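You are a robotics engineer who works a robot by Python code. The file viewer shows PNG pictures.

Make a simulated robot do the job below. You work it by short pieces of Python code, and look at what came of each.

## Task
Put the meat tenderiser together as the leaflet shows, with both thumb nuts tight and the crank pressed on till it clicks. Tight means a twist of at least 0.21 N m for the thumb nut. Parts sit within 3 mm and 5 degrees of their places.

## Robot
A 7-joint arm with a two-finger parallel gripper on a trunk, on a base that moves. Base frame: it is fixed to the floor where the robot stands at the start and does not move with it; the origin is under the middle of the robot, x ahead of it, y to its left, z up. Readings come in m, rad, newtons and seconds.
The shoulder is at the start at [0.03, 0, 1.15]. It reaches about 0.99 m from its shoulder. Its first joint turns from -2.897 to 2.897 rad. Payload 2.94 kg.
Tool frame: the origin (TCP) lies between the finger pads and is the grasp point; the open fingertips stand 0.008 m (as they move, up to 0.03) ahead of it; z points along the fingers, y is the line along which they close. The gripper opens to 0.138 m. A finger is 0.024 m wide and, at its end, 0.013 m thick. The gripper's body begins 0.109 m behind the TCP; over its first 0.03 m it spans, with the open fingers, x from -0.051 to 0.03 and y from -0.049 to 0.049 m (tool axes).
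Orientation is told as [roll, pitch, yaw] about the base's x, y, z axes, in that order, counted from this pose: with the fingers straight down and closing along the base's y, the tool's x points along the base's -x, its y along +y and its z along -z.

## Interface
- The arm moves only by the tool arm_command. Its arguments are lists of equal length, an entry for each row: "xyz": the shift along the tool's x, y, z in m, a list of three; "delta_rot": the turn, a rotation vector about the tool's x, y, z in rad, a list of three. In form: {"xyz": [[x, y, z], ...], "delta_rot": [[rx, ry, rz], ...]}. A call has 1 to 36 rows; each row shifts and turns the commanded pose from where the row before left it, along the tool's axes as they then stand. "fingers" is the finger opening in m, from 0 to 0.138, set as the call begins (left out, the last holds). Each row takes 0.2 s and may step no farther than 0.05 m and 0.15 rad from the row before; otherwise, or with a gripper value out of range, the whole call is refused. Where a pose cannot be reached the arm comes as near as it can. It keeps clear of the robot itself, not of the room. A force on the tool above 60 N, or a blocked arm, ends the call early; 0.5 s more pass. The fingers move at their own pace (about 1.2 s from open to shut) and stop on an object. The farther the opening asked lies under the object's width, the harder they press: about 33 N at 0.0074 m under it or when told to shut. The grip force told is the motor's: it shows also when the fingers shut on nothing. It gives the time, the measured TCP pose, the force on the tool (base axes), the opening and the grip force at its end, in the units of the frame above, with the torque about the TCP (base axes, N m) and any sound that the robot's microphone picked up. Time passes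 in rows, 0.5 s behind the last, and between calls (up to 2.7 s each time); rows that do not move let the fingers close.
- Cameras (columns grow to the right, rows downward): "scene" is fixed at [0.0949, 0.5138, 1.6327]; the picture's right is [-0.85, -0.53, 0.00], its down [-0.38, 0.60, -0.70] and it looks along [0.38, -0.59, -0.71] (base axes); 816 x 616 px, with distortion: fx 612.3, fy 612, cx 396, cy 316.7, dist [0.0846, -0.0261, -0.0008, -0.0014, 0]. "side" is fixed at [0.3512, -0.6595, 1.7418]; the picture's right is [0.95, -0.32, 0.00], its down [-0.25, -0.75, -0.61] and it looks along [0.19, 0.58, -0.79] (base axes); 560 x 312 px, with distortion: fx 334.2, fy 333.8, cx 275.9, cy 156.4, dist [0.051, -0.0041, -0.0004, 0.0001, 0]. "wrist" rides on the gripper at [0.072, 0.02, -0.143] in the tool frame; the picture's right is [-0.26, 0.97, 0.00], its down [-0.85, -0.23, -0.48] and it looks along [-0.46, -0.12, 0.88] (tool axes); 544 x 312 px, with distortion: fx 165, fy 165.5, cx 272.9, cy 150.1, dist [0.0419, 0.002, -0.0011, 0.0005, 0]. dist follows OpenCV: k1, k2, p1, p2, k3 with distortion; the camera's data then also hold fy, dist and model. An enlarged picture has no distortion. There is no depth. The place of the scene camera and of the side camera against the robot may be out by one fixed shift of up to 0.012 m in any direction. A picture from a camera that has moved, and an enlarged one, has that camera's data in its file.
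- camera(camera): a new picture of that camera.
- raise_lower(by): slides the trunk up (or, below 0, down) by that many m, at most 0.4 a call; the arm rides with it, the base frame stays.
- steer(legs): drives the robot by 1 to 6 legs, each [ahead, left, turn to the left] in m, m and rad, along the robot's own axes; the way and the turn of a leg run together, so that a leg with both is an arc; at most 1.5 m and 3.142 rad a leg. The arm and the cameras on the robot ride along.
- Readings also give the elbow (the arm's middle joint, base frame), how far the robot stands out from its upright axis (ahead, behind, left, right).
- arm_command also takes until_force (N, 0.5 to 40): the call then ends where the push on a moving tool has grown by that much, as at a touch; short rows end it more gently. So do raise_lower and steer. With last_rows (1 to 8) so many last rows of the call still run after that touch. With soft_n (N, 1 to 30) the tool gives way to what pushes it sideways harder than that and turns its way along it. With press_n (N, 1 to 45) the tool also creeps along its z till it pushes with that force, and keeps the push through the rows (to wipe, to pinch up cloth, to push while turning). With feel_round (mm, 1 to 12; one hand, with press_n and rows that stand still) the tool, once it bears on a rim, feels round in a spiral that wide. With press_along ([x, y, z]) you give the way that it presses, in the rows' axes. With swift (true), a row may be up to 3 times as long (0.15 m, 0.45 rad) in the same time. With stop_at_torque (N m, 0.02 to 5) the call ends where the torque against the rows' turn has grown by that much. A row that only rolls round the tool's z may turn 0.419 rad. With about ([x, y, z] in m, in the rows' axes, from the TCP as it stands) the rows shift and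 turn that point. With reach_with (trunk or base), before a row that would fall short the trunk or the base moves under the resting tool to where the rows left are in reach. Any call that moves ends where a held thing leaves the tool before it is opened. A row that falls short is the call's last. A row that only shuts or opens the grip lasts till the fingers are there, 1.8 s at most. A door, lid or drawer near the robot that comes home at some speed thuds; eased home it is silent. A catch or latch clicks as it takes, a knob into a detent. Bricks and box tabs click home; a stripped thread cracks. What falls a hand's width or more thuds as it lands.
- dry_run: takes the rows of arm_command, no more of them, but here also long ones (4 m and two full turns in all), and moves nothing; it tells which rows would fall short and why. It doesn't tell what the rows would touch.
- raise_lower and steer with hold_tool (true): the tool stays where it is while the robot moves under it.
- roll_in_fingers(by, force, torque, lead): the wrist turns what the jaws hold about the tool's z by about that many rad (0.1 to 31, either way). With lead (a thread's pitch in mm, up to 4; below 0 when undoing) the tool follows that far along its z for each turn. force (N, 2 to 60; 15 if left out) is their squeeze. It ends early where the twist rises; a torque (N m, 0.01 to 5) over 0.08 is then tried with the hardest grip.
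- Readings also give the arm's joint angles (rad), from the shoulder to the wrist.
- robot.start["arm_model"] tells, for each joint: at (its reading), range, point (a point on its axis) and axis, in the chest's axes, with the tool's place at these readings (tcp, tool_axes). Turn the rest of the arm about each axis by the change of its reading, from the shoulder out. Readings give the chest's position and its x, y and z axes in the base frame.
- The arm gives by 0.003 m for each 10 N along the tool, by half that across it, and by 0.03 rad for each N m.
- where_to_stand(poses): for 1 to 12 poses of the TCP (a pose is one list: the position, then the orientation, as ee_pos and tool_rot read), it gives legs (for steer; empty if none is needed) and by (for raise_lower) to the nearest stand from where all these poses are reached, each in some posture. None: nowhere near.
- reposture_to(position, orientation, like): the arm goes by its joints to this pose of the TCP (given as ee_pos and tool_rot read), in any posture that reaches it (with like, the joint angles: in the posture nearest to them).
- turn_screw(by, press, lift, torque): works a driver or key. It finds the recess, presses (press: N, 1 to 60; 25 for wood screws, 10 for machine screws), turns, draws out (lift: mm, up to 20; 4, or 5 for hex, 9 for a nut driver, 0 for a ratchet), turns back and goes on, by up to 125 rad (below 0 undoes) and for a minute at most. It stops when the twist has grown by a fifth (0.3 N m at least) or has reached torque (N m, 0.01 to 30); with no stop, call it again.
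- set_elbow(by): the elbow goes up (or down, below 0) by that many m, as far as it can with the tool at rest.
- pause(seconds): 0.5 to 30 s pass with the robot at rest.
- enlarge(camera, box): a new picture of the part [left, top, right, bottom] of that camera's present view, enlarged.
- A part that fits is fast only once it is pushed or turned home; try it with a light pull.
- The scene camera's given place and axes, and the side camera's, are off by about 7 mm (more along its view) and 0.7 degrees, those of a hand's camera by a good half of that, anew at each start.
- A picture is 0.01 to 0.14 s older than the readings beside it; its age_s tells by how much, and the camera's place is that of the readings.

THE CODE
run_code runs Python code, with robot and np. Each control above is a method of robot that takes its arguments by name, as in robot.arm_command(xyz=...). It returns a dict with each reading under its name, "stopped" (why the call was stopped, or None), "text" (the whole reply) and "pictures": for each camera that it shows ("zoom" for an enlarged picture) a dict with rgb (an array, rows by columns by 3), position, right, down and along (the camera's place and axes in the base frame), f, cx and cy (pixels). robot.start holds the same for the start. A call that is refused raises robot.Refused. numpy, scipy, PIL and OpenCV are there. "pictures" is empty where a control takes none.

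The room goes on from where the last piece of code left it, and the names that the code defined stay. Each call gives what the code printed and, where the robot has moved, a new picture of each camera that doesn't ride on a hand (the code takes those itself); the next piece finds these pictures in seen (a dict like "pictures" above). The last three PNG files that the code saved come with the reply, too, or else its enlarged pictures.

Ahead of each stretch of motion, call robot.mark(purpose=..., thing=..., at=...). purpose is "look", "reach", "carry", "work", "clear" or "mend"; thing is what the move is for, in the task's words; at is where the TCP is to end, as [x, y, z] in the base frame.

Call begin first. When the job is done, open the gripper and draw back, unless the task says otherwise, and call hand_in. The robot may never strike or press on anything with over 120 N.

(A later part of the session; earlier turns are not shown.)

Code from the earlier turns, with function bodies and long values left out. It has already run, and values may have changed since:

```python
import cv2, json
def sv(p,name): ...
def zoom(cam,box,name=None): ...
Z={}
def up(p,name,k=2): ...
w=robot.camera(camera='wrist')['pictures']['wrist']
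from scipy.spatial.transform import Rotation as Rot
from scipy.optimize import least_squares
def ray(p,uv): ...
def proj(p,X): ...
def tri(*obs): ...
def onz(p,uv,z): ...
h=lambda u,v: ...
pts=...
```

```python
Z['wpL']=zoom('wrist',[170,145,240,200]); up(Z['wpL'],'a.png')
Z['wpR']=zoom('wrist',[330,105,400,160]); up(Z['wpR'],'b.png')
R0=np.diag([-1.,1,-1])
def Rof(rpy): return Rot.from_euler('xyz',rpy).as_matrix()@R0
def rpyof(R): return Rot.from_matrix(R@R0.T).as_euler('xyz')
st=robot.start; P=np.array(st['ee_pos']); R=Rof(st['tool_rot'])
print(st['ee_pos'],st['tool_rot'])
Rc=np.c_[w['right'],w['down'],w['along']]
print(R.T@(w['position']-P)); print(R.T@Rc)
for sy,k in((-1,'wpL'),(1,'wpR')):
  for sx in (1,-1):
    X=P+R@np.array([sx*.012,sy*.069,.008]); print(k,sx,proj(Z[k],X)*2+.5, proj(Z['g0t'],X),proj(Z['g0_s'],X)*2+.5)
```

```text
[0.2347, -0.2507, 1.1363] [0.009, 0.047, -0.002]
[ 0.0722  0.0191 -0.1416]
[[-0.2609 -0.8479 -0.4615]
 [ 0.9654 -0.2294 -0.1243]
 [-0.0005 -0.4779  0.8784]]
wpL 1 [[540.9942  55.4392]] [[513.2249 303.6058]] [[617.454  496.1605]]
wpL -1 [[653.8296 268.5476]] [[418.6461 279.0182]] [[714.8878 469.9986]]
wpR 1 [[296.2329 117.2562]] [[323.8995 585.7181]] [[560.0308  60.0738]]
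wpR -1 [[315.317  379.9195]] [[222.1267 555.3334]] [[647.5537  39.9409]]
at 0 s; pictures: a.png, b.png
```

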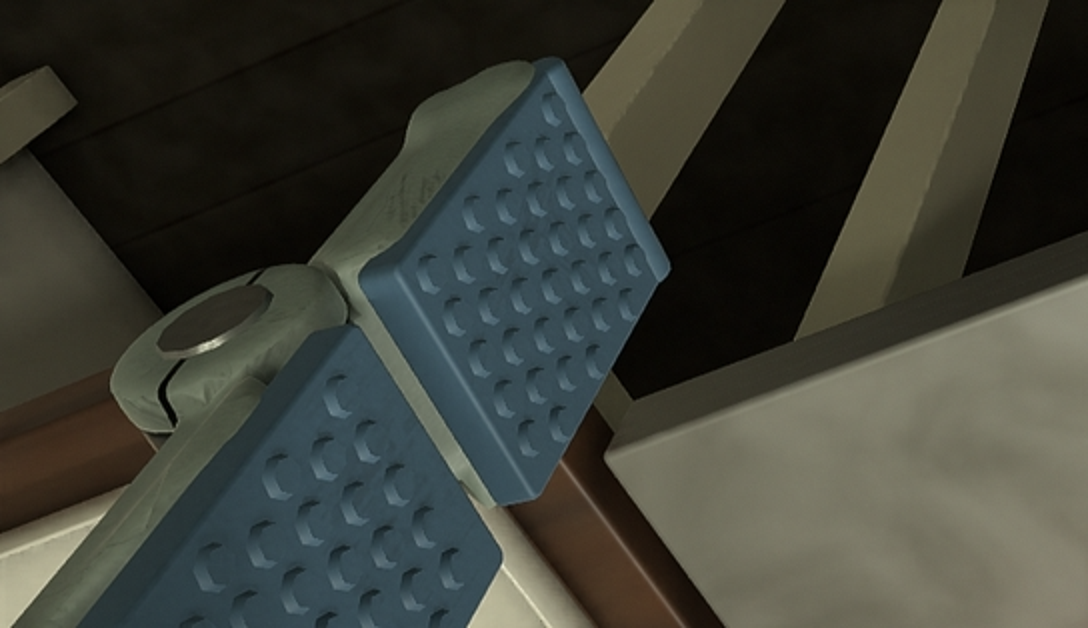

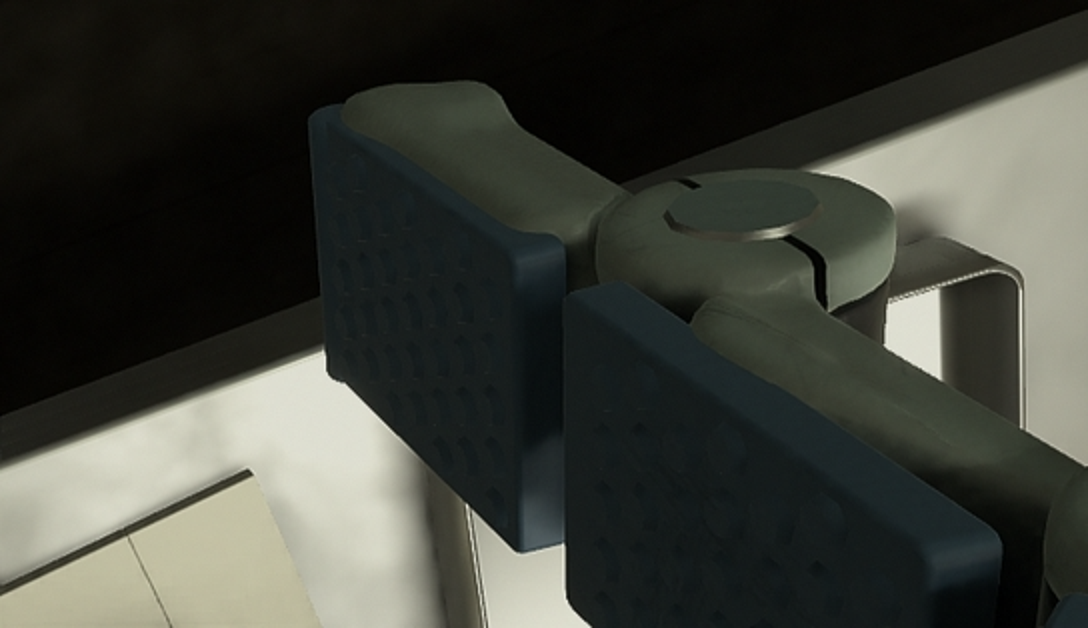

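```python
def Rcam(p):
    M=np.c_[p['right'],p['down'],p['along']]; U,_,V=np.linalg.svd(M); return U@V
def camname(p):
    if np.allclose(p['position'],[0.0949,0.5138,1.6327],atol=2e-3): return 'scene'
    if np.allclose(p['position'],[0.3512,-0.6595,1.7418],atol=2e-3): return 'side'
    return 'wrist'
CORR={k:np.zeros(6) for k in('scene','side','wrist')}
def fix(p,C=None):
    c=(C or CORR)[camname(p)]; Rr=Rcam(p); q={k:v for k,v in p.items()}
    q['position']=np.array(p['position'])+Rr@c[:3]; M=Rr@Rot.from_rotvec(c[3:]).as_matrix()
    q['right'],q['down'],q['along']=M.T; return q
MOUNT_R=R.T@Rcam(w); MOUNT_T=np.array([0.072,0.0196,-0.1427])
def toolof(p):
    Rt=Rcam(p)@MOUNT_R.T; return np.array(p['position'])-Rt@MOUNT_T,Rt
OBS={k:list(v) for k,v in pts.items()}
def add(pic,half=True,**kw):
    for k,uv in kw.items():
        OBS[k]=[o for o in OBS.get(k,[]) if o[0]!=pic]+[(pic,h(*uv) if half else uv)]
add('w0a',covFL=(684,68),covFR=(398,204),covBR=(489,348),covBL=(760,231),covholeL=(706,161.5),covholeR=(461,272),nut1=(492,486),scrFL=(925,272),scrFR=(618,367),scrBR=(663,487),chBL=(692,228),chBR=(522,303))
add('frame_s',scrBR=(757,480))
add('w0b',gscr=(716,102),nut2=(878,237),orange=(540,470),gscr2=(334,238),gscr3=(340,352))
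add('crank_s',gscr3=(385,561)); add('tray_s',gscr2=(331,61),gscr3=(431,24))
T0=toolof(w)
# (picture, tool pose, point in tool frame, pixel, sigma m)
TOBS=[('wpL',T0,(.0115,-.069,.008),h(562,56),.001),('wpL',T0,(-.0115,-.069,.008),h(672,268),.001),
('wpR',T0,(.0115,.069,.008),h(307,115),.001),('wpR',T0,(-.0115,.069,.008),h(326,377),.001),
('g0t',T0,(.0115,-.069,.008),(524,264),.001),('g0t',T0,(-.0115,-.069,.008),(429,240),.001)]
KNOWN={}
def BA(verbose=True):
    global CORR,PT
    names=[k for k in OBS if len(OBS[k])>1]
    X0=np.array([tri(*[(fix(Z[a]),b) for a,b in OBS[k]])[0] for k in names])
    cams=list(CORR); pics=sorted({a for k in names for a,b in OBS[k]}|{t[0] for t in TOBS})
    def res(x,lab=None):
        C={c:x[6*i:6*i+6] for i,c in enumerate(cams)}; X=x[18:].reshape(-1,3); F={a:fix(Z[a],C) for a in pics}; r=[]
        for c in cams:
            s=np.array([.007,.007,.009,.009,.009,.009]) if c!='wrist' else np.array([.003,.003,.004,.005,.005,.005])
            r+=list(C[c]/s)
        for k,Xi in zip(names,X):
            for a,b in OBS[k]:
                e=proj(F[a],Xi)[0]-b; d=(Xi-F[a]['position'])@F[a]['along']
                sg=np.hypot(0.8 if camname(Z[a])=='scene' else 0.5,0.0003*F[a]['f']/d)
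                r+=list(e/sg)
                if lab is not None: lab.append((k,a,np.round(e*d/F[a]['f']*1000,1),np.linalg.norm(e/sg)))
            if k in KNOWN:
                for ax,v,s in KNOWN[k]: r.append((Xi[ax]-v)/s)
        for a,(Pp,Rr),t,uv,s in TOBS:
            Xi=Pp+Rr@np.array(t); d=(Xi-F[a]['position'])@F[a]['along']; e=(proj(F[a],Xi)[0]-uv)*d/F[a]['f']; r+=list(e/s)
            if lab is not None: lab.append(('tool',a,np.round(e*1000,1),np.linalg.norm(e/s)))
        return np.array(r)
    s=least_squares(res,np.r_[np.concatenate([CORR[c] for c in cams]),X0.ravel()],loss='soft_l1',f_scale=2.,x_scale=1e-3)
    CORR={c:s.x[6*i:6*i+6] for i,c in enumerate(cams)}; PT=dict(zip(names,s.x[18:].reshape(-1,3)))
    lab=[];res(s.x,lab)
    cov=np.linalg.inv(s.jac.T@s.jac); sd=np.sqrt(np.diag(cov))[18:].reshape(-1,3)
    if verbose:
        print('cost',s.cost,len(s.fun)-len(s.x),CORR)
        for k,q in zip(names,sd): print(k,PT[k],np.round(q*1000,1))
        for l in lab:
            if l[3]>2: print('  big',l)
BA()
```

```text
cost 14.07939345187727 63 {'scene': array([-0.0037,  0.    ,  0.0053, -0.0076,  0.0021,  0.0075]), 'side': array([ 0.0062,  0.004 ,  0.0044, -0.0067,  0.0049, -0.0069]), 'wrist': array([-0.0017, -0.0005, -0.0002, -0.001 , -0.0006, -0.0007])}
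studL [0.6456 0.0132 0.9615] [3.8 2.5 2.9]
studR [ 0.6664 -0.1363  0.9613] [3.8 1.9 2.8]
scrFL [0.5891 0.0207 0.8267] [3.5 2.5 3.8]
scrFR [ 0.614  -0.1608  0.8273] [3.6 1.9 3.7]
nut1 [ 0.6612 -0.2525  0.856 ] [3.9 1.9 3.6]
nut2 [0.4529 0.3351 0.8548] [3.2 4.5 4. ]
covholeL [ 0.4855 -0.0936  0.8204] [2.7 1.8 3.6]
covholeR [ 0.5238 -0.2398  0.821 ] [2.9 1.6 3.6]
covBL [ 0.5407 -0.0675  0.8197] [3.1 2.  3.7]
covFL [ 0.4247 -0.0996  0.8191] [2.3 1.7 3.5]
covFR [ 0.4684 -0.2653  0.821 ] [2.5 1.6 3.5]
covBR [ 0.5847 -0.235   0.8201] [3.4 1.8 3.7]
chBL [ 0.5125 -0.1111  0.8402] [2.8 1.8 3.4]
chFL [ 0.4704 -0.1219  0.8405] [2.6 1.7 3.4]
chFR [ 0.497  -0.2241  0.8402] [2.7 1.6 3.4]
chBR [ 0.5385 -0.2127  0.8408] [3.  1.7 3.5]
orange [0.5342 0.2001 0.8672] [3.4 3.5 3.7]
gscr [0.3833 0.2839 0.8246] [2.8 4.1 4. ]
scrBR [ 0.7244 -0.1453  0.8275] [4.5 2.3 4.1]
gscr2 [0.4059 0.1247 0.8242] [2.7 3.3 4.2]
gscr3 [0.4691 0.1326 0.826 ] [3.  3.3 4.1]
  big ('chBR', 'w0a', array([-2.5,  0.3]), np.float64(3.806654299287086))
at 0 s; pictures: none, as the robot has not moved
```

```python
Z['fL']=zoom('scene',[225,268,361,370],'a.png')
Z['fR']=zoom('scene',[255,222,391,324],'b.png')
Z['rack_s2']=zoom('side',[300,198,400,292]); 
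Z['rack_s3']=zoom('side',[304,198,397,250]); Z['rack_s4']=zoom('side',[312,238,405,290])
im=np.vstack([Z['rack_s3']['rgb'],Z['rack_s4']['rgb']]); up({'rgb':im},'c.png')
```

```text
at 0 s; pictures: a.png, b.png, c.png
```

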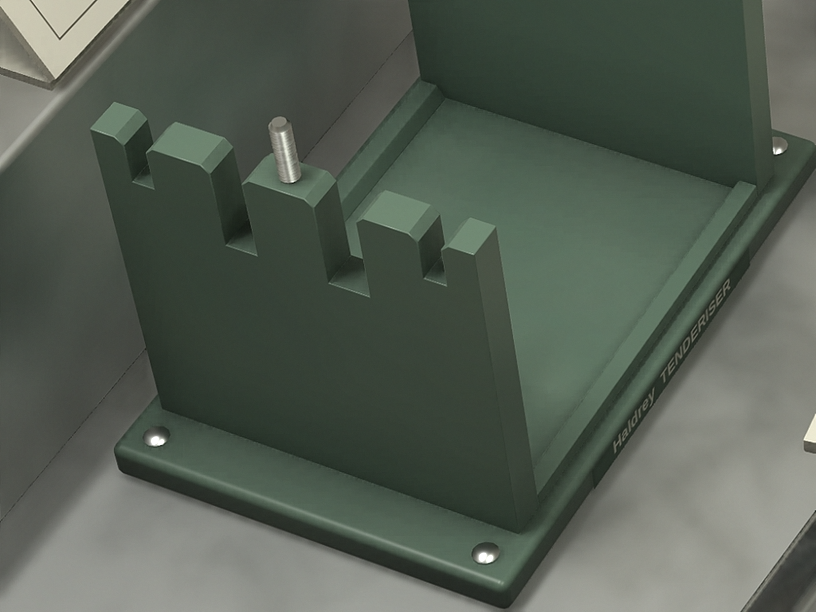

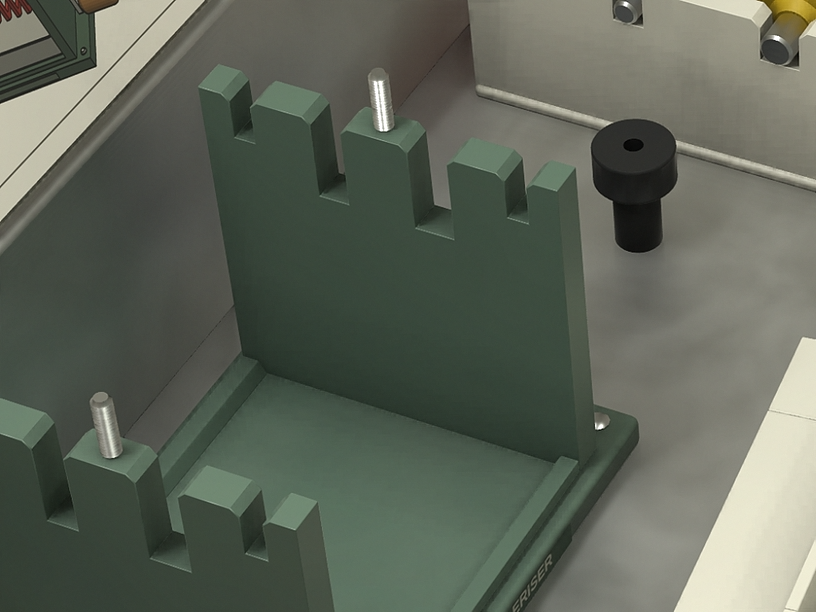

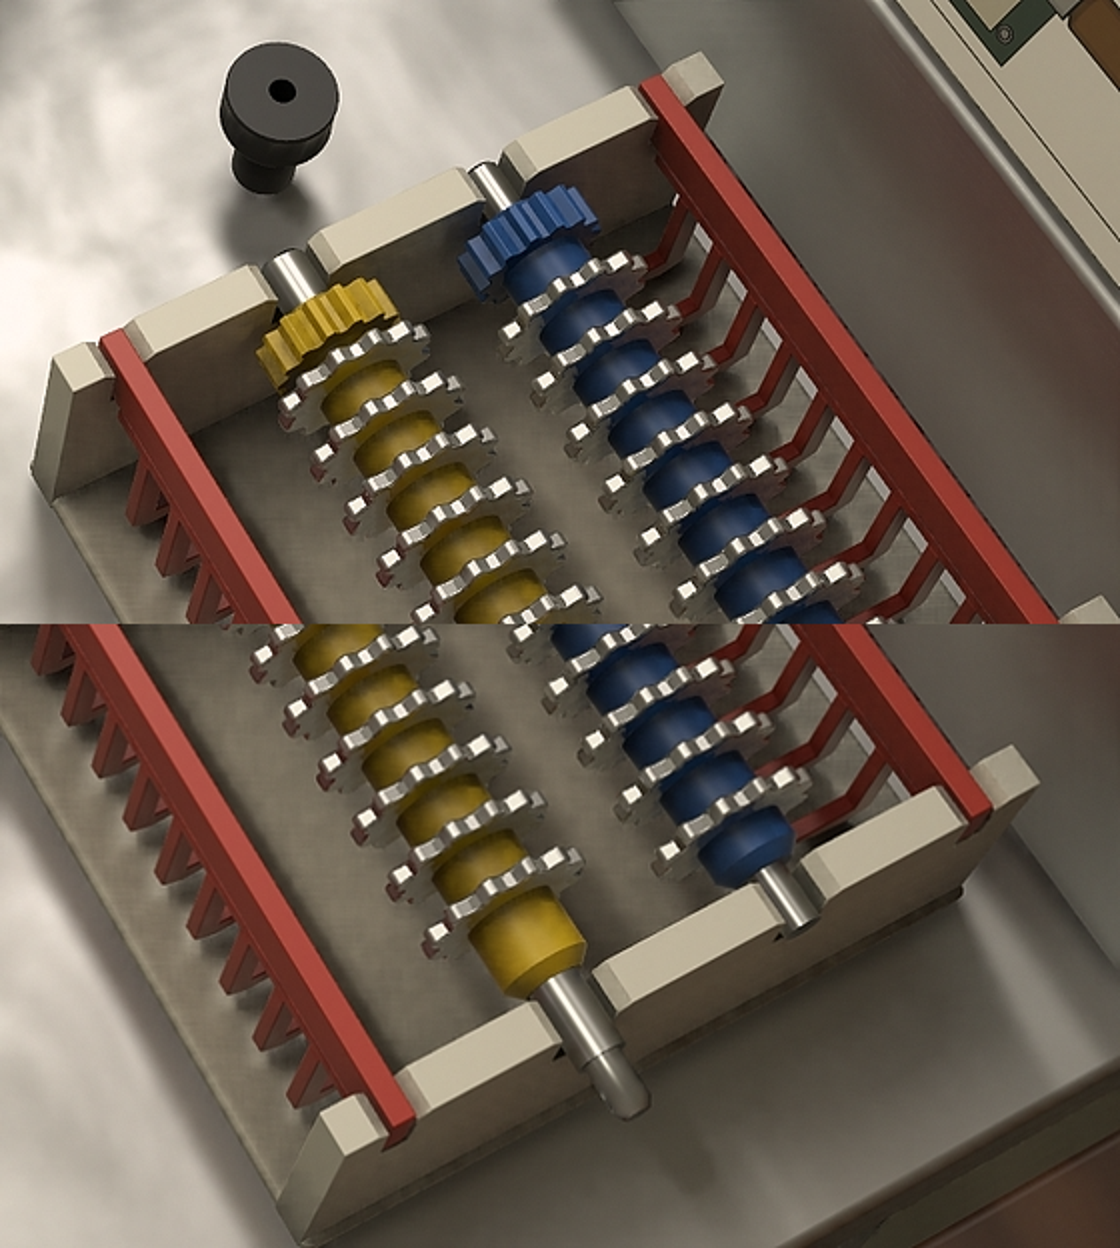

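```python
OBS['chBR']=OBS['chBR'][:2]
add('fL',half=False,studL=(279,122),scrFL=(485,553),scrBL=(156,436))
add('fR',half=False,studR=(378,73),nut1=(633,145))
add('rack_s3',nut1=(283,91))
# wall corners (top): L/R wall, F/B, outer/inner
add('fL',half=False,wLFo=(474,255),wLFi=(496,226),wLBo=(90,129),wLBi=(115,101))
add('fR',half=False,wRFi=(559,192),wRFo=(576,167),wRBi=(199,86),wRBo=(218,63))
add('frame_s',wLFo=(326,111),wLFi=(339,134),wLBo=(583,17),wLBi=(598,37),wRFi=(503,380),wRFo=(518,405),wRBi=(776,270),wRBo=(793,293))
# comb top corners
add('rack',half=False,cFLf=(521,414),cFLb=(504,410),cFRf=(705,147),cFRb=(690,144),cBLf=(102,299),cBLb=(86,295),cBRf=(312,51),cBRb=(297,48))
add('rack_s3',cFLf=(100,338),cFLb=(121,329),cBLf=(639,83),cBLb=(660,74))
add('rack_s4',cFRf=(393,1129-624),cFRb=(416,1118-624),cBRf=(971,818-624),cBRb=(993,807-624))
BA()
def F(k): return fix(Z[k])
def setframe():
    global FO,FU,FV,FM
    FO=(PT['studL']+PT['studR'])/2; d=PT['studL']-PT['studR']; d[2]=0; FV=d/np.linalg.norm(d); FU=np.array([FV[1],-FV[0],0]); FO=FO*[1,1,0]; FM=np.c_[FU,FV,[0,0,1]]
setframe()
loc=lambda X:(np.array(X)-FO)@FM
def onplane(p,uv,n,c):
    o,d=ray(p,uv); return o+d*((c-o)@n)/(d@n)
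for k in PT:
    if k[0] in 'wcs': print(k,loc(PT[k]))
vL=loc(PT['wLFo'])[1]; vR=loc(PT['wRFi'])[1]
for uv in [(90,129),(113,136),(121,144),(132,183),(155,190),(146,153),(152,150),(201,165),(209,173),(225,245),(257,256),(242,184),(248,180),(305,198),(314,207),(329,283),(370,297),(357,223),(363,218),(410,234),(418,243),(423,278),(447,286),(442,250),(448,247),(474,255),(162,408),(518,531)]:
    print(uv,loc(onplane(F('fL'),uv,FV,FO+FV*vL)))
for uv in [(241,354),(259,360),(266,373),(560,457),(576,461),(233,136),(255,143),(319,195),(350,205),(415,228),(454,239),(507,217),(529,224)]:
    print('R',uv,loc(onplane(F('fR'),uv,FV,FO+FV*vR)))
```

```text
cost 12.721596233883009 87 {'scene': array([-0.0032,  0.0003,  0.0061, -0.0069,  0.0018,  0.0082]), 'side': array([ 0.0083,  0.0034,  0.0046, -0.0072,  0.0032, -0.0063]), 'wrist': array([-0.0017, -0.0006, -0.0002, -0.0015, -0.0005, -0.0004])}
studL [0.6457 0.0128 0.9619] [3.7 2.5 2.8]
studR [ 0.6664 -0.1367  0.9617] [3.7 1.9 2.7]
scrFL [0.5893 0.0203 0.8274] [3.5 2.5 3.7]
scrFR [ 0.614  -0.161   0.8278] [3.5 1.9 3.6]
nut1 [ 0.6614 -0.2528  0.8563] [3.8 1.9 3.5]
nut2 [0.4529 0.3345 0.8554] [3.2 4.5 3.9]
covholeL [ 0.4856 -0.0938  0.8209] [2.7 1.8 3.5]
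covholeR [ 0.5238 -0.24    0.8214] [2.9 1.6 3.5]
covBL [ 0.5407 -0.0678  0.8202] [3.1 2.  3.6]
covFL [ 0.4248 -0.0998  0.8195] [2.3 1.7 3.4]
covFR [ 0.4685 -0.2655  0.8214] [2.5 1.6 3.4]
covBR [ 0.5847 -0.2352  0.8206] [3.3 1.8 3.6]
chBL [ 0.5125 -0.1114  0.8407] [2.8 1.8 3.3]
chFL [ 0.4704 -0.1222  0.8409] [2.5 1.7 3.3]
chFR [ 0.4971 -0.2244  0.8406] [2.6 1.6 3.3]
chBR [ 0.5388 -0.2136  0.8409] [2.9 1.7 3.4]
orange [0.5341 0.1997 0.8677] [3.3 3.5 3.6]
gscr [0.3834 0.2834 0.8252] [2.7 4.1 3.9]
scrBR [ 0.7244 -0.1456  0.828 ] [4.4 2.3 4. ]
gscr2 [0.4059 0.1243 0.8248] [2.6 3.3 4.1]
gscr3 [0.4691 0.1322 0.8266] [2.9 3.2 4. ]
wLFo [0.5854 0.0104 0.9416] [3.3 2.4 2.8]
wLFi [ 0.5874 -0.002   0.9407] [3.3 2.3 2.8]
wLBo [0.7046 0.0268 0.9416] [4.2 2.7 3.1]
wLBi [0.7066 0.0145 0.9413] [4.2 2.6 3.1]
wRFi [ 0.6057 -0.1392  0.9418] [3.3 1.8 2.7]
wRFo [ 0.6077 -0.1512  0.9415] [3.3 1.7 2.7]
wRBi [ 0.7253 -0.123   0.9419] [4.2 2.1 3. ]
wRBo [ 0.7275 -0.135   0.9416] [4.2 2.  3. ]
cFLf [ 0.5865 -0.3107  0.8816] [3.2 1.8 3.2]
cFLb [ 0.5922 -0.3099  0.8813] [3.2 1.8 3.2]
cFRf [ 0.6086 -0.4708  0.8819] [3.4 2.5 3.4]
cFRb [ 0.6142 -0.4702  0.8816] [3.5 2.5 3.5]
cBLf [ 0.7352 -0.2899  0.8823] [4.3 2.1 3.5]
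cBLb [ 0.7412 -0.2892  0.8821] [4.4 2.1 3.5]
cBRf [ 0.7575 -0.45    0.882 ] [4.6 2.7 3.7]
cBRb [ 0.7635 -0.4492  0.8816] [4.7 2.7 3.8]
studL [-0.      0.0755  0.9619]
studR [ 0.     -0.0755  0.9617]
scrFL [-0.0548  0.0907  0.8274]
scrFR [-0.0553 -0.0923  0.8278]
covholeL [-0.1732 -0.0081  0.8209]
covholeR [-0.1555 -0.1581  0.8214]
covBL [-0.1151  0.0101  0.8202]
covFL [-0.2343 -0.0056  0.8195]
covFR [-0.2138 -0.1757  0.8214]
covBR [-0.0945 -0.1618  0.8206]
chBL [-0.149  -0.0291  0.8407]
chFL [-0.1921 -0.0341  0.8409]
chFR [-0.1798 -0.1389  0.8406]
chBR [-0.1371 -0.1341  0.8409]
scrBR [ 0.0562 -0.0922  0.828 ]
wLFo [-0.06    0.0814  0.9416]
wLFi [-0.0598  0.0689  0.9407]
wLBo [0.0603 0.0812 0.9416]
wLBi [0.0606 0.0688 0.9413]
wRFi [-0.0605 -0.0695  0.9418]
wRFo [-0.0602 -0.0818  0.9415]
wRBi [ 0.0602 -0.07    0.9419]
wRBo [ 0.0607 -0.0822  0.9416]
cFLf [-0.1031 -0.2367  0.8816]
cFLb [-0.0974 -0.2368  0.8813]
cFRf [-0.1033 -0.3984  0.8819]
cFRb [-0.0977 -0.3985  0.8816]
cBLf [ 0.047  -0.2366  0.8823]
cBLb [ 0.053  -0.2368  0.8821]
cBRf [ 0.047  -0.3983  0.882 ]
cBRb [ 0.053  -0.3983  0.8816]
(90, 129) [0.0602 0.0814 0.9417]
(113, 136) [0.0527 0.0814 0.942 ]
(121, 144) [0.0506 0.0814 0.9398]
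(132, 183) [0.0501 0.0814 0.9252]
(155, 190) [0.0426 0.0814 0.9254]
(146, 153) [0.0426 0.0814 0.9394]
(152, 150) [0.0403 0.0814 0.9414]
(201, 165) [0.0245 0.0814 0.9419]
(209, 173) [0.0224 0.0814 0.9397]
(225, 245) [0.0225 0.0814 0.9121]
(257, 256) [0.0122 0.0814 0.912 ]
(242, 184) [0.012  0.0814 0.9396]
(248, 180) [0.0096 0.0814 0.942 ]
(305, 198) [-0.0083  0.0814  0.9423]
(314, 207) [-0.0107  0.0814  0.9399]
(329, 283) [-0.0106  0.0814  0.9108]
(370, 297) [-0.0236  0.0814  0.9106]
(357, 223) [-0.0239  0.0814  0.9391]
(363, 218) [-0.0262  0.0814  0.9419]
(410, 234) [-0.0406  0.0814  0.9416]
(418, 243) [-0.0427  0.0814  0.9391]
(423, 278) [-0.0423  0.0814  0.9257]
(447, 286) [-0.0497  0.0814  0.9257]
(442, 250) [-0.05    0.0814  0.9394]
(448, 247) [-0.0521  0.0814  0.9414]
(474, 255) [-0.06    0.0814  0.9416]
(162, 408) [0.0599 0.0814 0.8291]
(518, 531) [-0.0602  0.0814  0.83  ]
R (241, 354) [ 0.0605 -0.0695  0.8338]
R (259, 360) [ 0.0539 -0.0695  0.8336]
R (266, 373) [ 0.052  -0.0695  0.8287]
R (560, 457) [-0.0538 -0.0695  0.8324]
R (576, 461) [-0.0594 -0.0695  0.8328]
R (233, 136) [ 0.0503 -0.0695  0.9263]
R (255, 143) [ 0.0427 -0.0695  0.9261]
R (319, 195) [ 0.0223 -0.0695  0.9126]
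R (350, 205) [ 0.0117 -0.0695  0.9123]
R (415, 228) [-0.0104 -0.0695  0.9108]
R (454, 239) [-0.0236 -0.0695  0.9111]
R (507, 217) [-0.0426 -0.0695  0.9261]
R (529, 224) [-0.0498 -0.0695  0.9259]
at 0 s; pictures: none, as the robot has not moved
```

```python
Z['tr']=zoom('scene',[305,340,441,442],'a.png')
Z['tr_s']=zoom('side',[192,133,285,185]); up(Z['tr_s'],'b.png')
Z['lf']=zoom('scene',[100,0,360,290]); Z['lf_s']=zoom('side',[320,30,500,230])
for a,b in [((147,243),(275,12)),((485,27),(466,179)),((412,591),(163,165)),((657,324),(318,306))]:
    X,e=tri((F('lf'),a),(F('lf_s'),b)); print(X,loc(X),e)
print(loc(onz(F('fL'),(60,455),.817)),loc(onz(F('fR'),(440,60),.817)))
def ortho(p,z,c,size=(0.2,0.2),res=0.00025,M=None):
    # top view in bench axes: up = back (+u), left = +v
    n=(int(size[0]/res),int(size[1]/res)); M=FM if M is None else M
    jj,ii=np.meshgrid(np.arange(n[0]),np.arange(n[1]))
    X=np.array([c[0],c[1],z])+(-(ii-n[1]/2)*res)[...,None]*M[:,0]+(-(jj-n[0]/2)*res)[...,None]*M[:,1]
    uv=proj(p,X.reshape(-1,3)).reshape(n[1],n[0],2).astype('float32')
    return cv2.remap(np.asarray(p['rgb']).astype('uint8'),uv[...,0],uv[...,1],cv2.INTER_CUBIC)
```

```text
[0.8843 0.031  1.1937] [0.2389 0.0607 1.1937] [0.5, 0.5]
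[ 0.9445 -0.389   1.1915] [ 0.2407 -0.3637  1.1915] [0.4, 0.4]
[ 0.7055 -0.0001  0.9151] [0.0575 0.0545 0.9151] [35.2, 35.2]
[ 0.7939 -0.4079  0.9356] [ 0.0889 -0.3616  0.9356] [1.3, 1.3]
[0.0851 0.1009 0.817 ] [ 0.0858 -0.2473  0.817 ]
at 0 s; pictures: a.png, b.png
```

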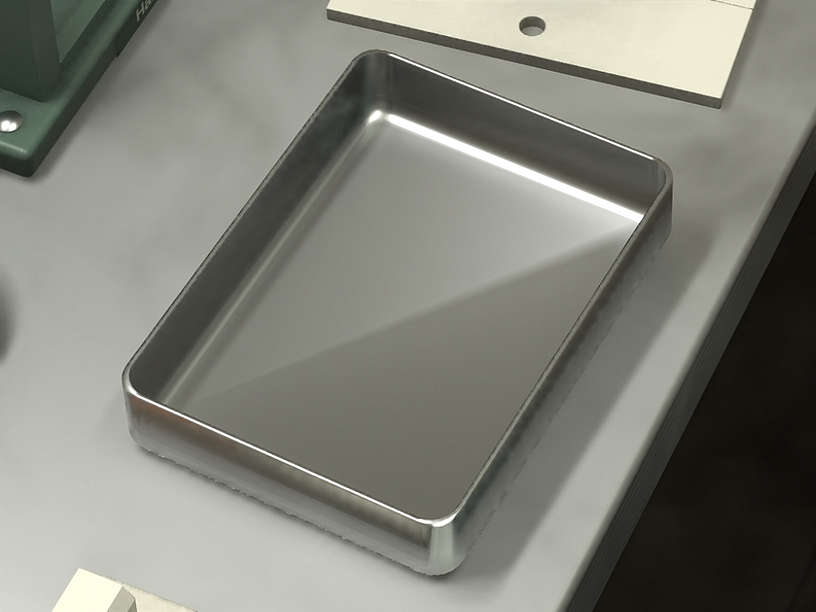

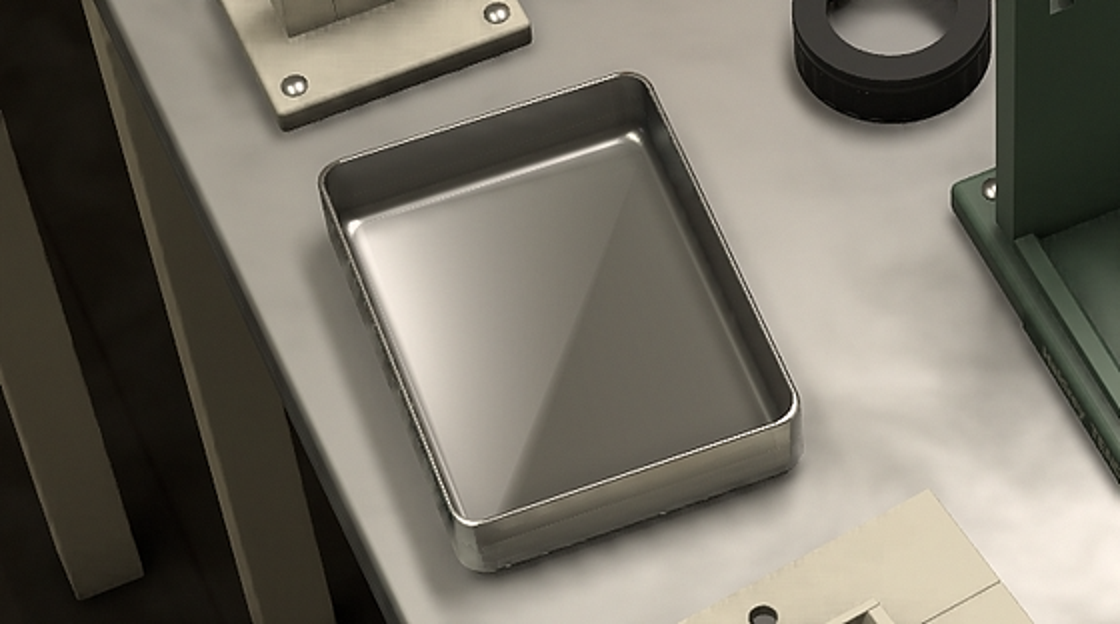

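```python
add('tr_s',gscr2=(294,85),gscr3=(497,13)); OBS['gscr2']=[o for o in OBS['gscr2'] if o[0]!='tray_s']
add('lf',half=False,lfTL=(147,243),lfTR=(485,27)); add('lf_s',half=False,lfTL=(275,12),lfTR=(466,179))
# outer rim edge points: side F(-u),B(+u),L(+v),R(-v)
TE=[('tr','B',(340,76)),('tr','B',(135,355)),('tr','R',(400,56)),('tr','R',(650,154)),('tr','F',(660,202)),('tr','F',(470,495)),('tr','L',(150,403)),('tr','L',(410,519)),
('tr_s','L',h(350,155)),('tr_s','L',h(600,75)),('tr_s','B',h(661,103)),('tr_s','B',h(792,380)),('tr_s','R',h(770,429)),('tr_s','R',h(495,523)),('tr_s','F',h(326,205)),('tr_s','F',h(447,500))]
def fitrect(TE,x0):
    def r(x):
        c=np.array([x[0],x[1],x[2]]);u=np.array([np.cos(x[3]),np.sin(x[3]),0]);v=np.array([-u[1],u[0],0]);o=[]
        for a,s,uv in TE:
            X=onz(F(a),uv,x[2])-c; o.append({'B':X@u-x[4]/2,'F':X@u+x[4]/2,'L':X@v-x[5]/2,'R':X@v+x[5]/2}[s])
        return np.array(o)
    s=least_squares(r,x0); return s.x,np.round(s.fun*1000,1)
TR,e=fitrect(TE,[.46,.02,.84,.1,.1,.13]); print(TR,np.degrees(TR[3]),e)
# finger joint centres in the tool frame (x=+0.016 plane)
Pp,Rr=T0
for a,uv in [('wpL',(215,319)),('wpR',(743,208)),('w0b',(392,392)),('w0b',(518,420)),('w0b',(272,410)),('wpR',(893,225)),('wpR',(515,255)),('wpL',(392,280))]:
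    for xx in (.012,.016): print(a,uv,xx,Rr.T@(onplane(F(a),h(*uv),Rr[:,0],Pp+Rr[:,0]*xx)-Pp))
# body / camera extents from the scene picture
for uv in [(252,150),(268,50),(700,130),(612,183),(575,130)]:
    for yy in(0.0,.02): print(uv,yy,Rr.T@(onplane(F('g0'),uv,Rr[:,1],Pp+Rr[:,1]*yy)-Pp))
Z['ri']=zoom('scene',[150,200,330,335],'a.png')
Z['arm']=zoom('scene',[540,0,816,230],'b.png')
Z['arm_s']=zoom('side',[0,0,260,260]);up(Z['arm_s'],'c.png')
```

```text
[0.4579 0.0154 0.8412 0.0768 0.1001 0.1359] 4.401723317408518 [-0.2 -0.3  0.3  0.1 -0.6  0.2 -0.5 -0.1 -0.1  0.7  0.4  0.  -0.  -0.4  0.   0.3]
wpL (215, 319) 0.012 [ 0.012  -0.0841 -0.0268]
wpL (215, 319) 0.016 [ 0.016  -0.0774 -0.0344]
wpR (743, 208) 0.012 [ 0.012   0.0846 -0.0252]
wpR (743, 208) 0.016 [ 0.016   0.0803 -0.0329]
w0b (392, 392) 0.012 [ 0.012   0.086  -0.0659]
w0b (392, 392) 0.016 [ 0.016   0.0815 -0.0709]
w0b (518, 420) 0.012 [ 0.012   0.0903 -0.0729]
w0b (518, 420) 0.016 [ 0.016   0.0855 -0.0775]
w0b (272, 410) 0.012 [ 0.012   0.0766 -0.0649]
w0b (272, 410) 0.016 [ 0.016   0.0728 -0.0699]
wpR (893, 225) 0.012 [ 0.012   0.0897 -0.032 ]
wpR (893, 225) 0.016 [ 0.016   0.085  -0.0392]
wpR (515, 255) 0.012 [ 0.012   0.0708 -0.0242]
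wpR (515, 255) 0.016 [ 0.016   0.0673 -0.0319]
wpL (392, 280) 0.012 [ 0.012  -0.0692 -0.0273]
wpL (392, 280) 0.016 [ 0.016  -0.0634 -0.0348]
(252, 150) 0.0 [-0.0541  0.     -0.1125]
(252, 150) 0.02 [-0.0485  0.02   -0.1221]
(268, 50) 0.0 [-0.0547 -0.     -0.1506]
(268, 50) 0.02 [-0.0491  0.02   -0.1591]
(700, 130) 0.0 [ 0.0945 -0.     -0.1515]
(700, 130) 0.02 [ 0.0962  0.02   -0.16  ]
(612, 183) 0.0 [ 0.0726  0.     -0.1277]
(612, 183) 0.02 [ 0.0748  0.02   -0.1369]
(575, 130) 0.0 [ 0.0559  0.     -0.1434]
(575, 130) 0.02 [ 0.0586  0.02   -0.1522]
at 0 s; pictures: a.png, b.png, c.png
```

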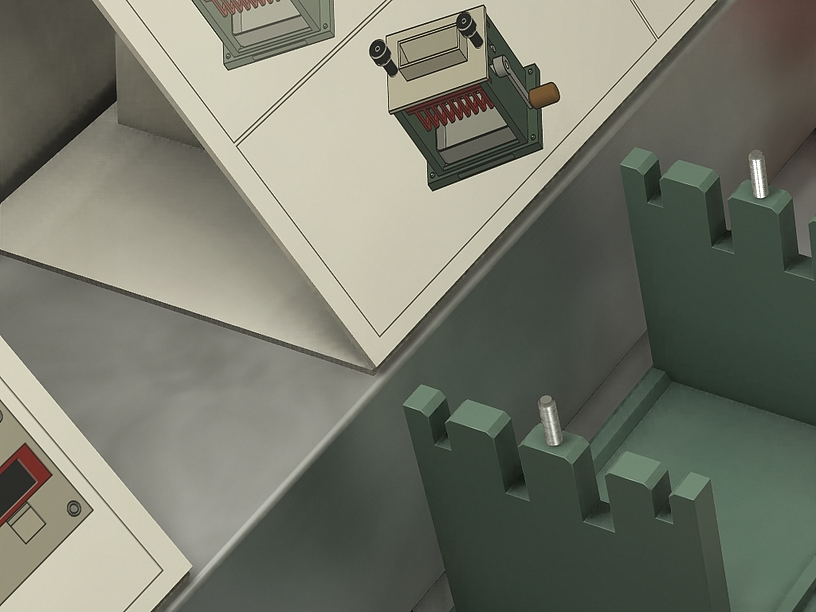

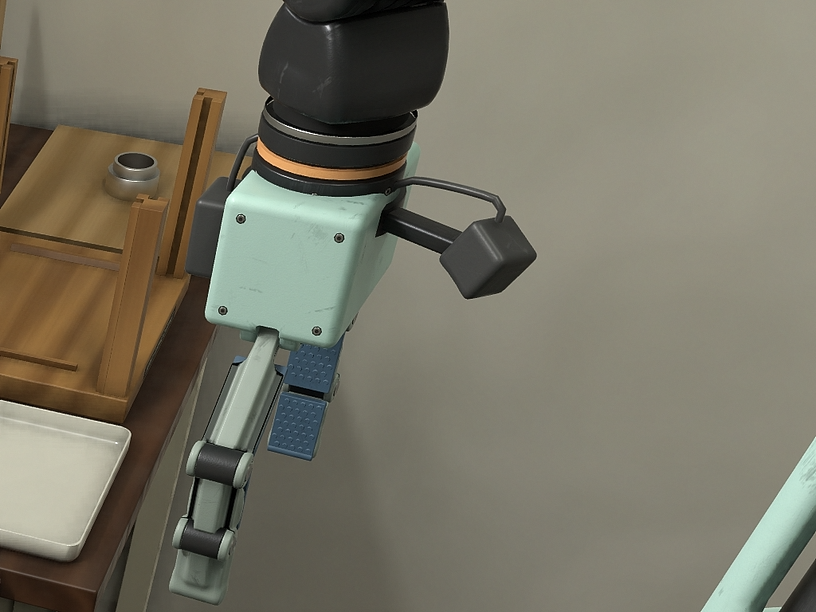

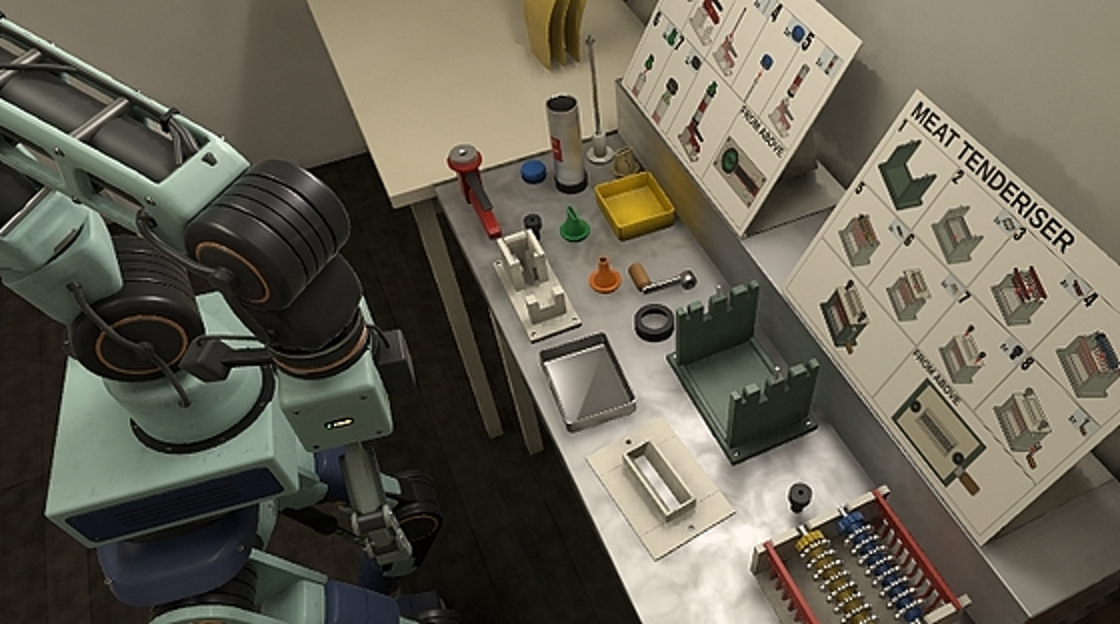

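```python
BA(False); setframe()
W=lambda u,v,z:FO+FM@np.array([u,v,z])
YF=np.arctan2(FU[1],FU[0]); print(np.degrees(YF))
y0=YF-np.pi/2
poses=[list(W(.05,-.3176,.895))+[0,0,y0],list(W(.05,-.3176,1.05))+[0,0,y0],list(W(0,0,.86))+[0,0,y0],[.458,.015,.85,0,0,y0],[.453,.335,.87,0,0,y0],[.6,.16,.85,0,0,y0],list(W(.015,-.11,.93))+[0,0,y0+np.pi]]
poses=[[float(a) for a in p] for p in poses]
print(robot.where_to_stand(poses=poses)['text'])
S0=fix(robot.start['pictures']['scene']); S1=fix(robot.start['pictures']['side'])
for uv in [(511,222),(400,440),(315,605)]: X=onz(S0,uv,.817); print('edge',X,loc(X))
for uv in [(460,441),(492,428)]: X=onz(S0,uv,0); print('leg',X,loc(X))
Wf=fix(w)
for uv in [(478,238),(505,246),(762,137),(790,98),(590,130),(700,95)]: print('w',onz(Wf,h(*uv),0))
for uv in [(641,372),(563,568)]: print('chest',onz(S0,uv,.97),onz(S0,uv,.93))
```

```text
7.938479013002071
legs: [[0.225, -0.15, 0.0], [0.0, 0.0, -0.262]]
by: 0.0
edge [ 0.4587 -0.5294  0.817 ] [-0.2598 -0.4356  0.817 ]
edge [0.3741 0.0654 0.817 ] [-0.2614  0.1651  0.817 ]
edge [0.3394 0.3246 0.817 ] [-0.2599  0.4266  0.817 ]
leg [ 0.4913 -0.4784  0.    ] [-0.2204 -0.3896  0.    ]
leg [ 0.4282 -0.5735  0.    ] [-0.296  -0.4751  0.    ]
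w [ 0.4324 -0.5905  0.    ]
w [ 0.4906 -0.498   0.    ]
w [0.3647 0.4656 0.    ]
w [0.2744 0.5453 0.    ]
w [ 0.1829 -0.0888  0.    ]
w [0.184  0.2731 0.    ]
chest [ 0.101  -0.1162  0.97  ] [ 0.1011 -0.1543  0.93  ]
chest [0.0939 0.1917 0.97  ] [0.0936 0.1722 0.93  ]
at 0 s; pictures: scene, side
```

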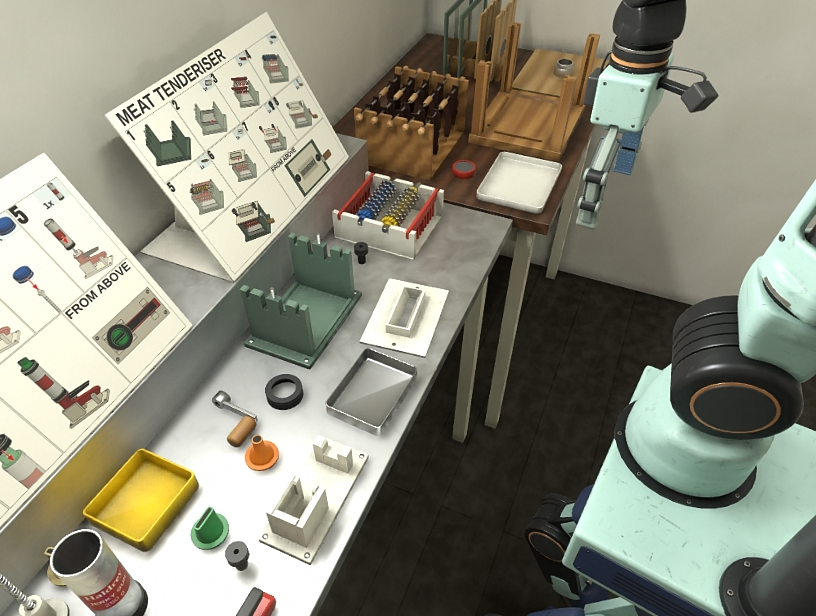

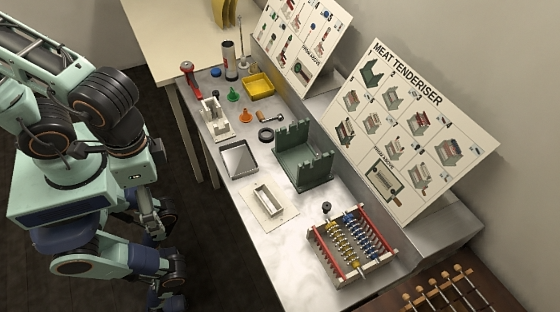

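```python
LOG=[]
def show(r):
    global last; last=r; LOG.append(r)
    print(' | '.join(l for l in r['text'].split('\n') if not l.startswith(('elbow','trunk','stands','chest axes','robot x'))))
robot.mark(purpose='reach',thing='tray',at=[.458,.015,.85])
r=robot.steer(legs=[[0.14,-0.10,0]]); show(r)
w1=robot.camera(camera='wrist')['pictures']['wrist']; Z['w1']=w1; up(w1,'a.png')
print(toolof(w1)[0],rpyof(toolof(w1)[1]))
```

```text
t: 2.4 | ee_pos: [0.3747, -0.352, 1.135] | tool_rot: [0.009, 0.047, -0.003] | wrist_force: [-0.6, -0.7, -0.1] | wrist_torque: [-0.01, 0.03, -0.05] | grip_width: 0.138 | finger_force: 0.0 | joint angles: [-0.323, -0.227, -1.045, 2.072, -0.232, 1.236, -0.623] | chest position: [0.1407, -0.0998, 1.1515]
[ 0.3751 -0.3512  1.1352] [ 0.0093  0.0476 -0.0046]
at 2 s; pictures: scene, side, a.png
```

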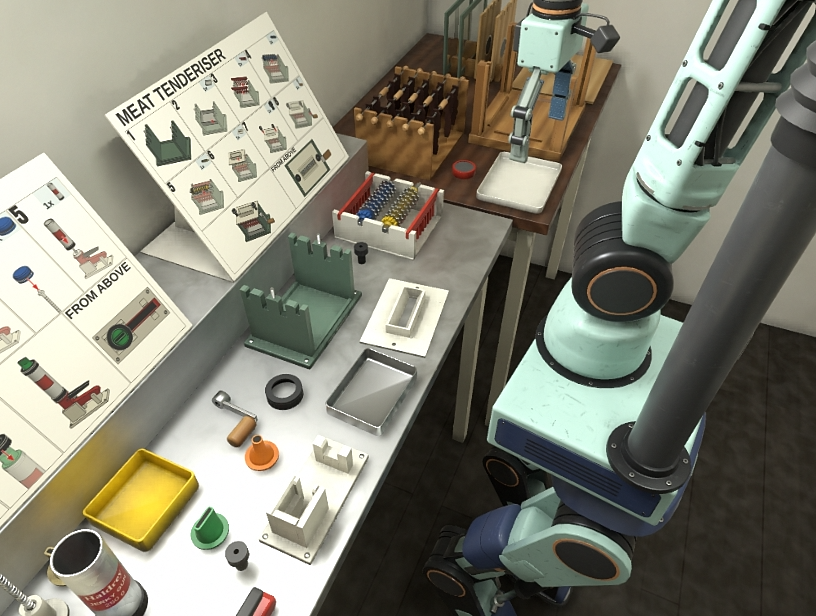

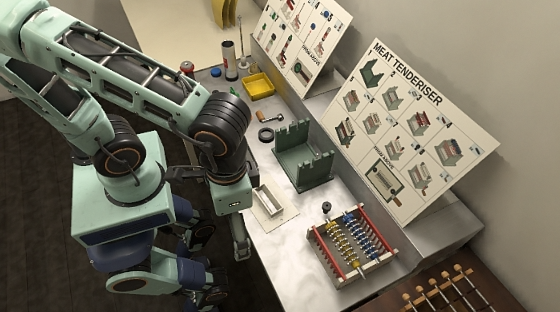

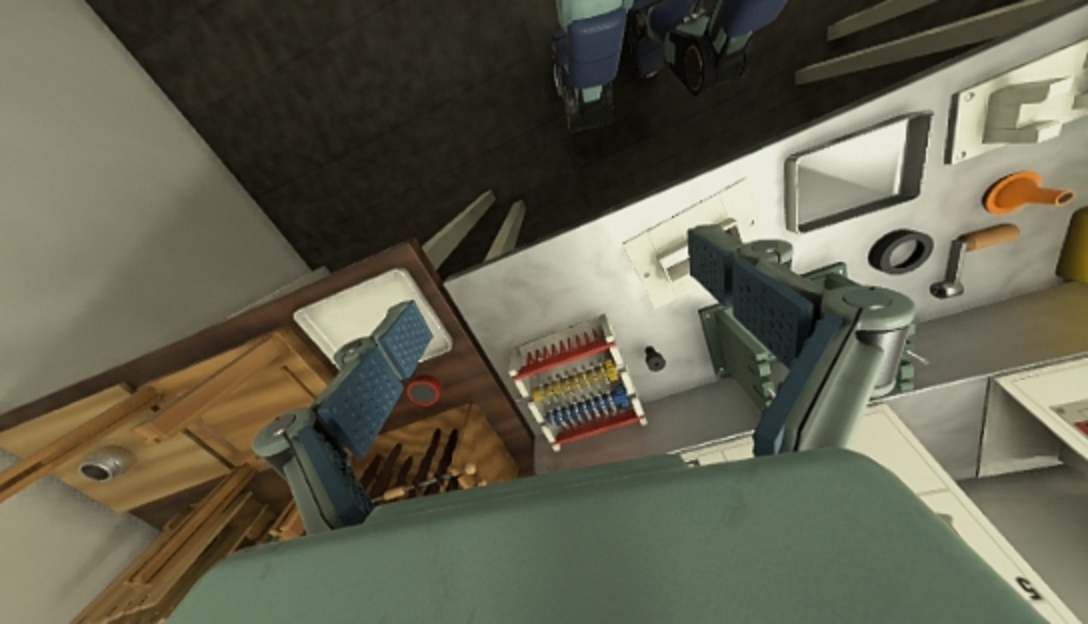

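```python
T1=toolof(w1)
Z['w1a']=zoom('wrist',[245,150,375,228]); 
Z['w1b']=zoom('wrist',[300,85,410,165]); 
up({'rgb':np.vstack([Z['w1a']['rgb'],Z['w1b']['rgb']])},'a.png')
Z['w1c']=zoom('wrist',[420,35,544,110]); Z['w1d']=zoom('wrist',[425,105,544,190]); 
up({'rgb':np.vstack([Z['w1c']['rgb'],Z['w1d']['rgb']])},'b.png')
Z['g1']=zoom('scene',[470,15,630,165],'c.png'); Z['g1_s']=zoom('side',[195,185,275,265])
q=robot.camera(camera='wrist'); print(toolof(q['pictures']['wrist'])[0],toolof(Z['w1d'])[0]); print(q['text'])
```

```text
[ 0.3751 -0.3512  1.1352] [ 0.3751 -0.3512  1.1352]
taken
at 2 s; pictures: a.png, b.png, c.png
```

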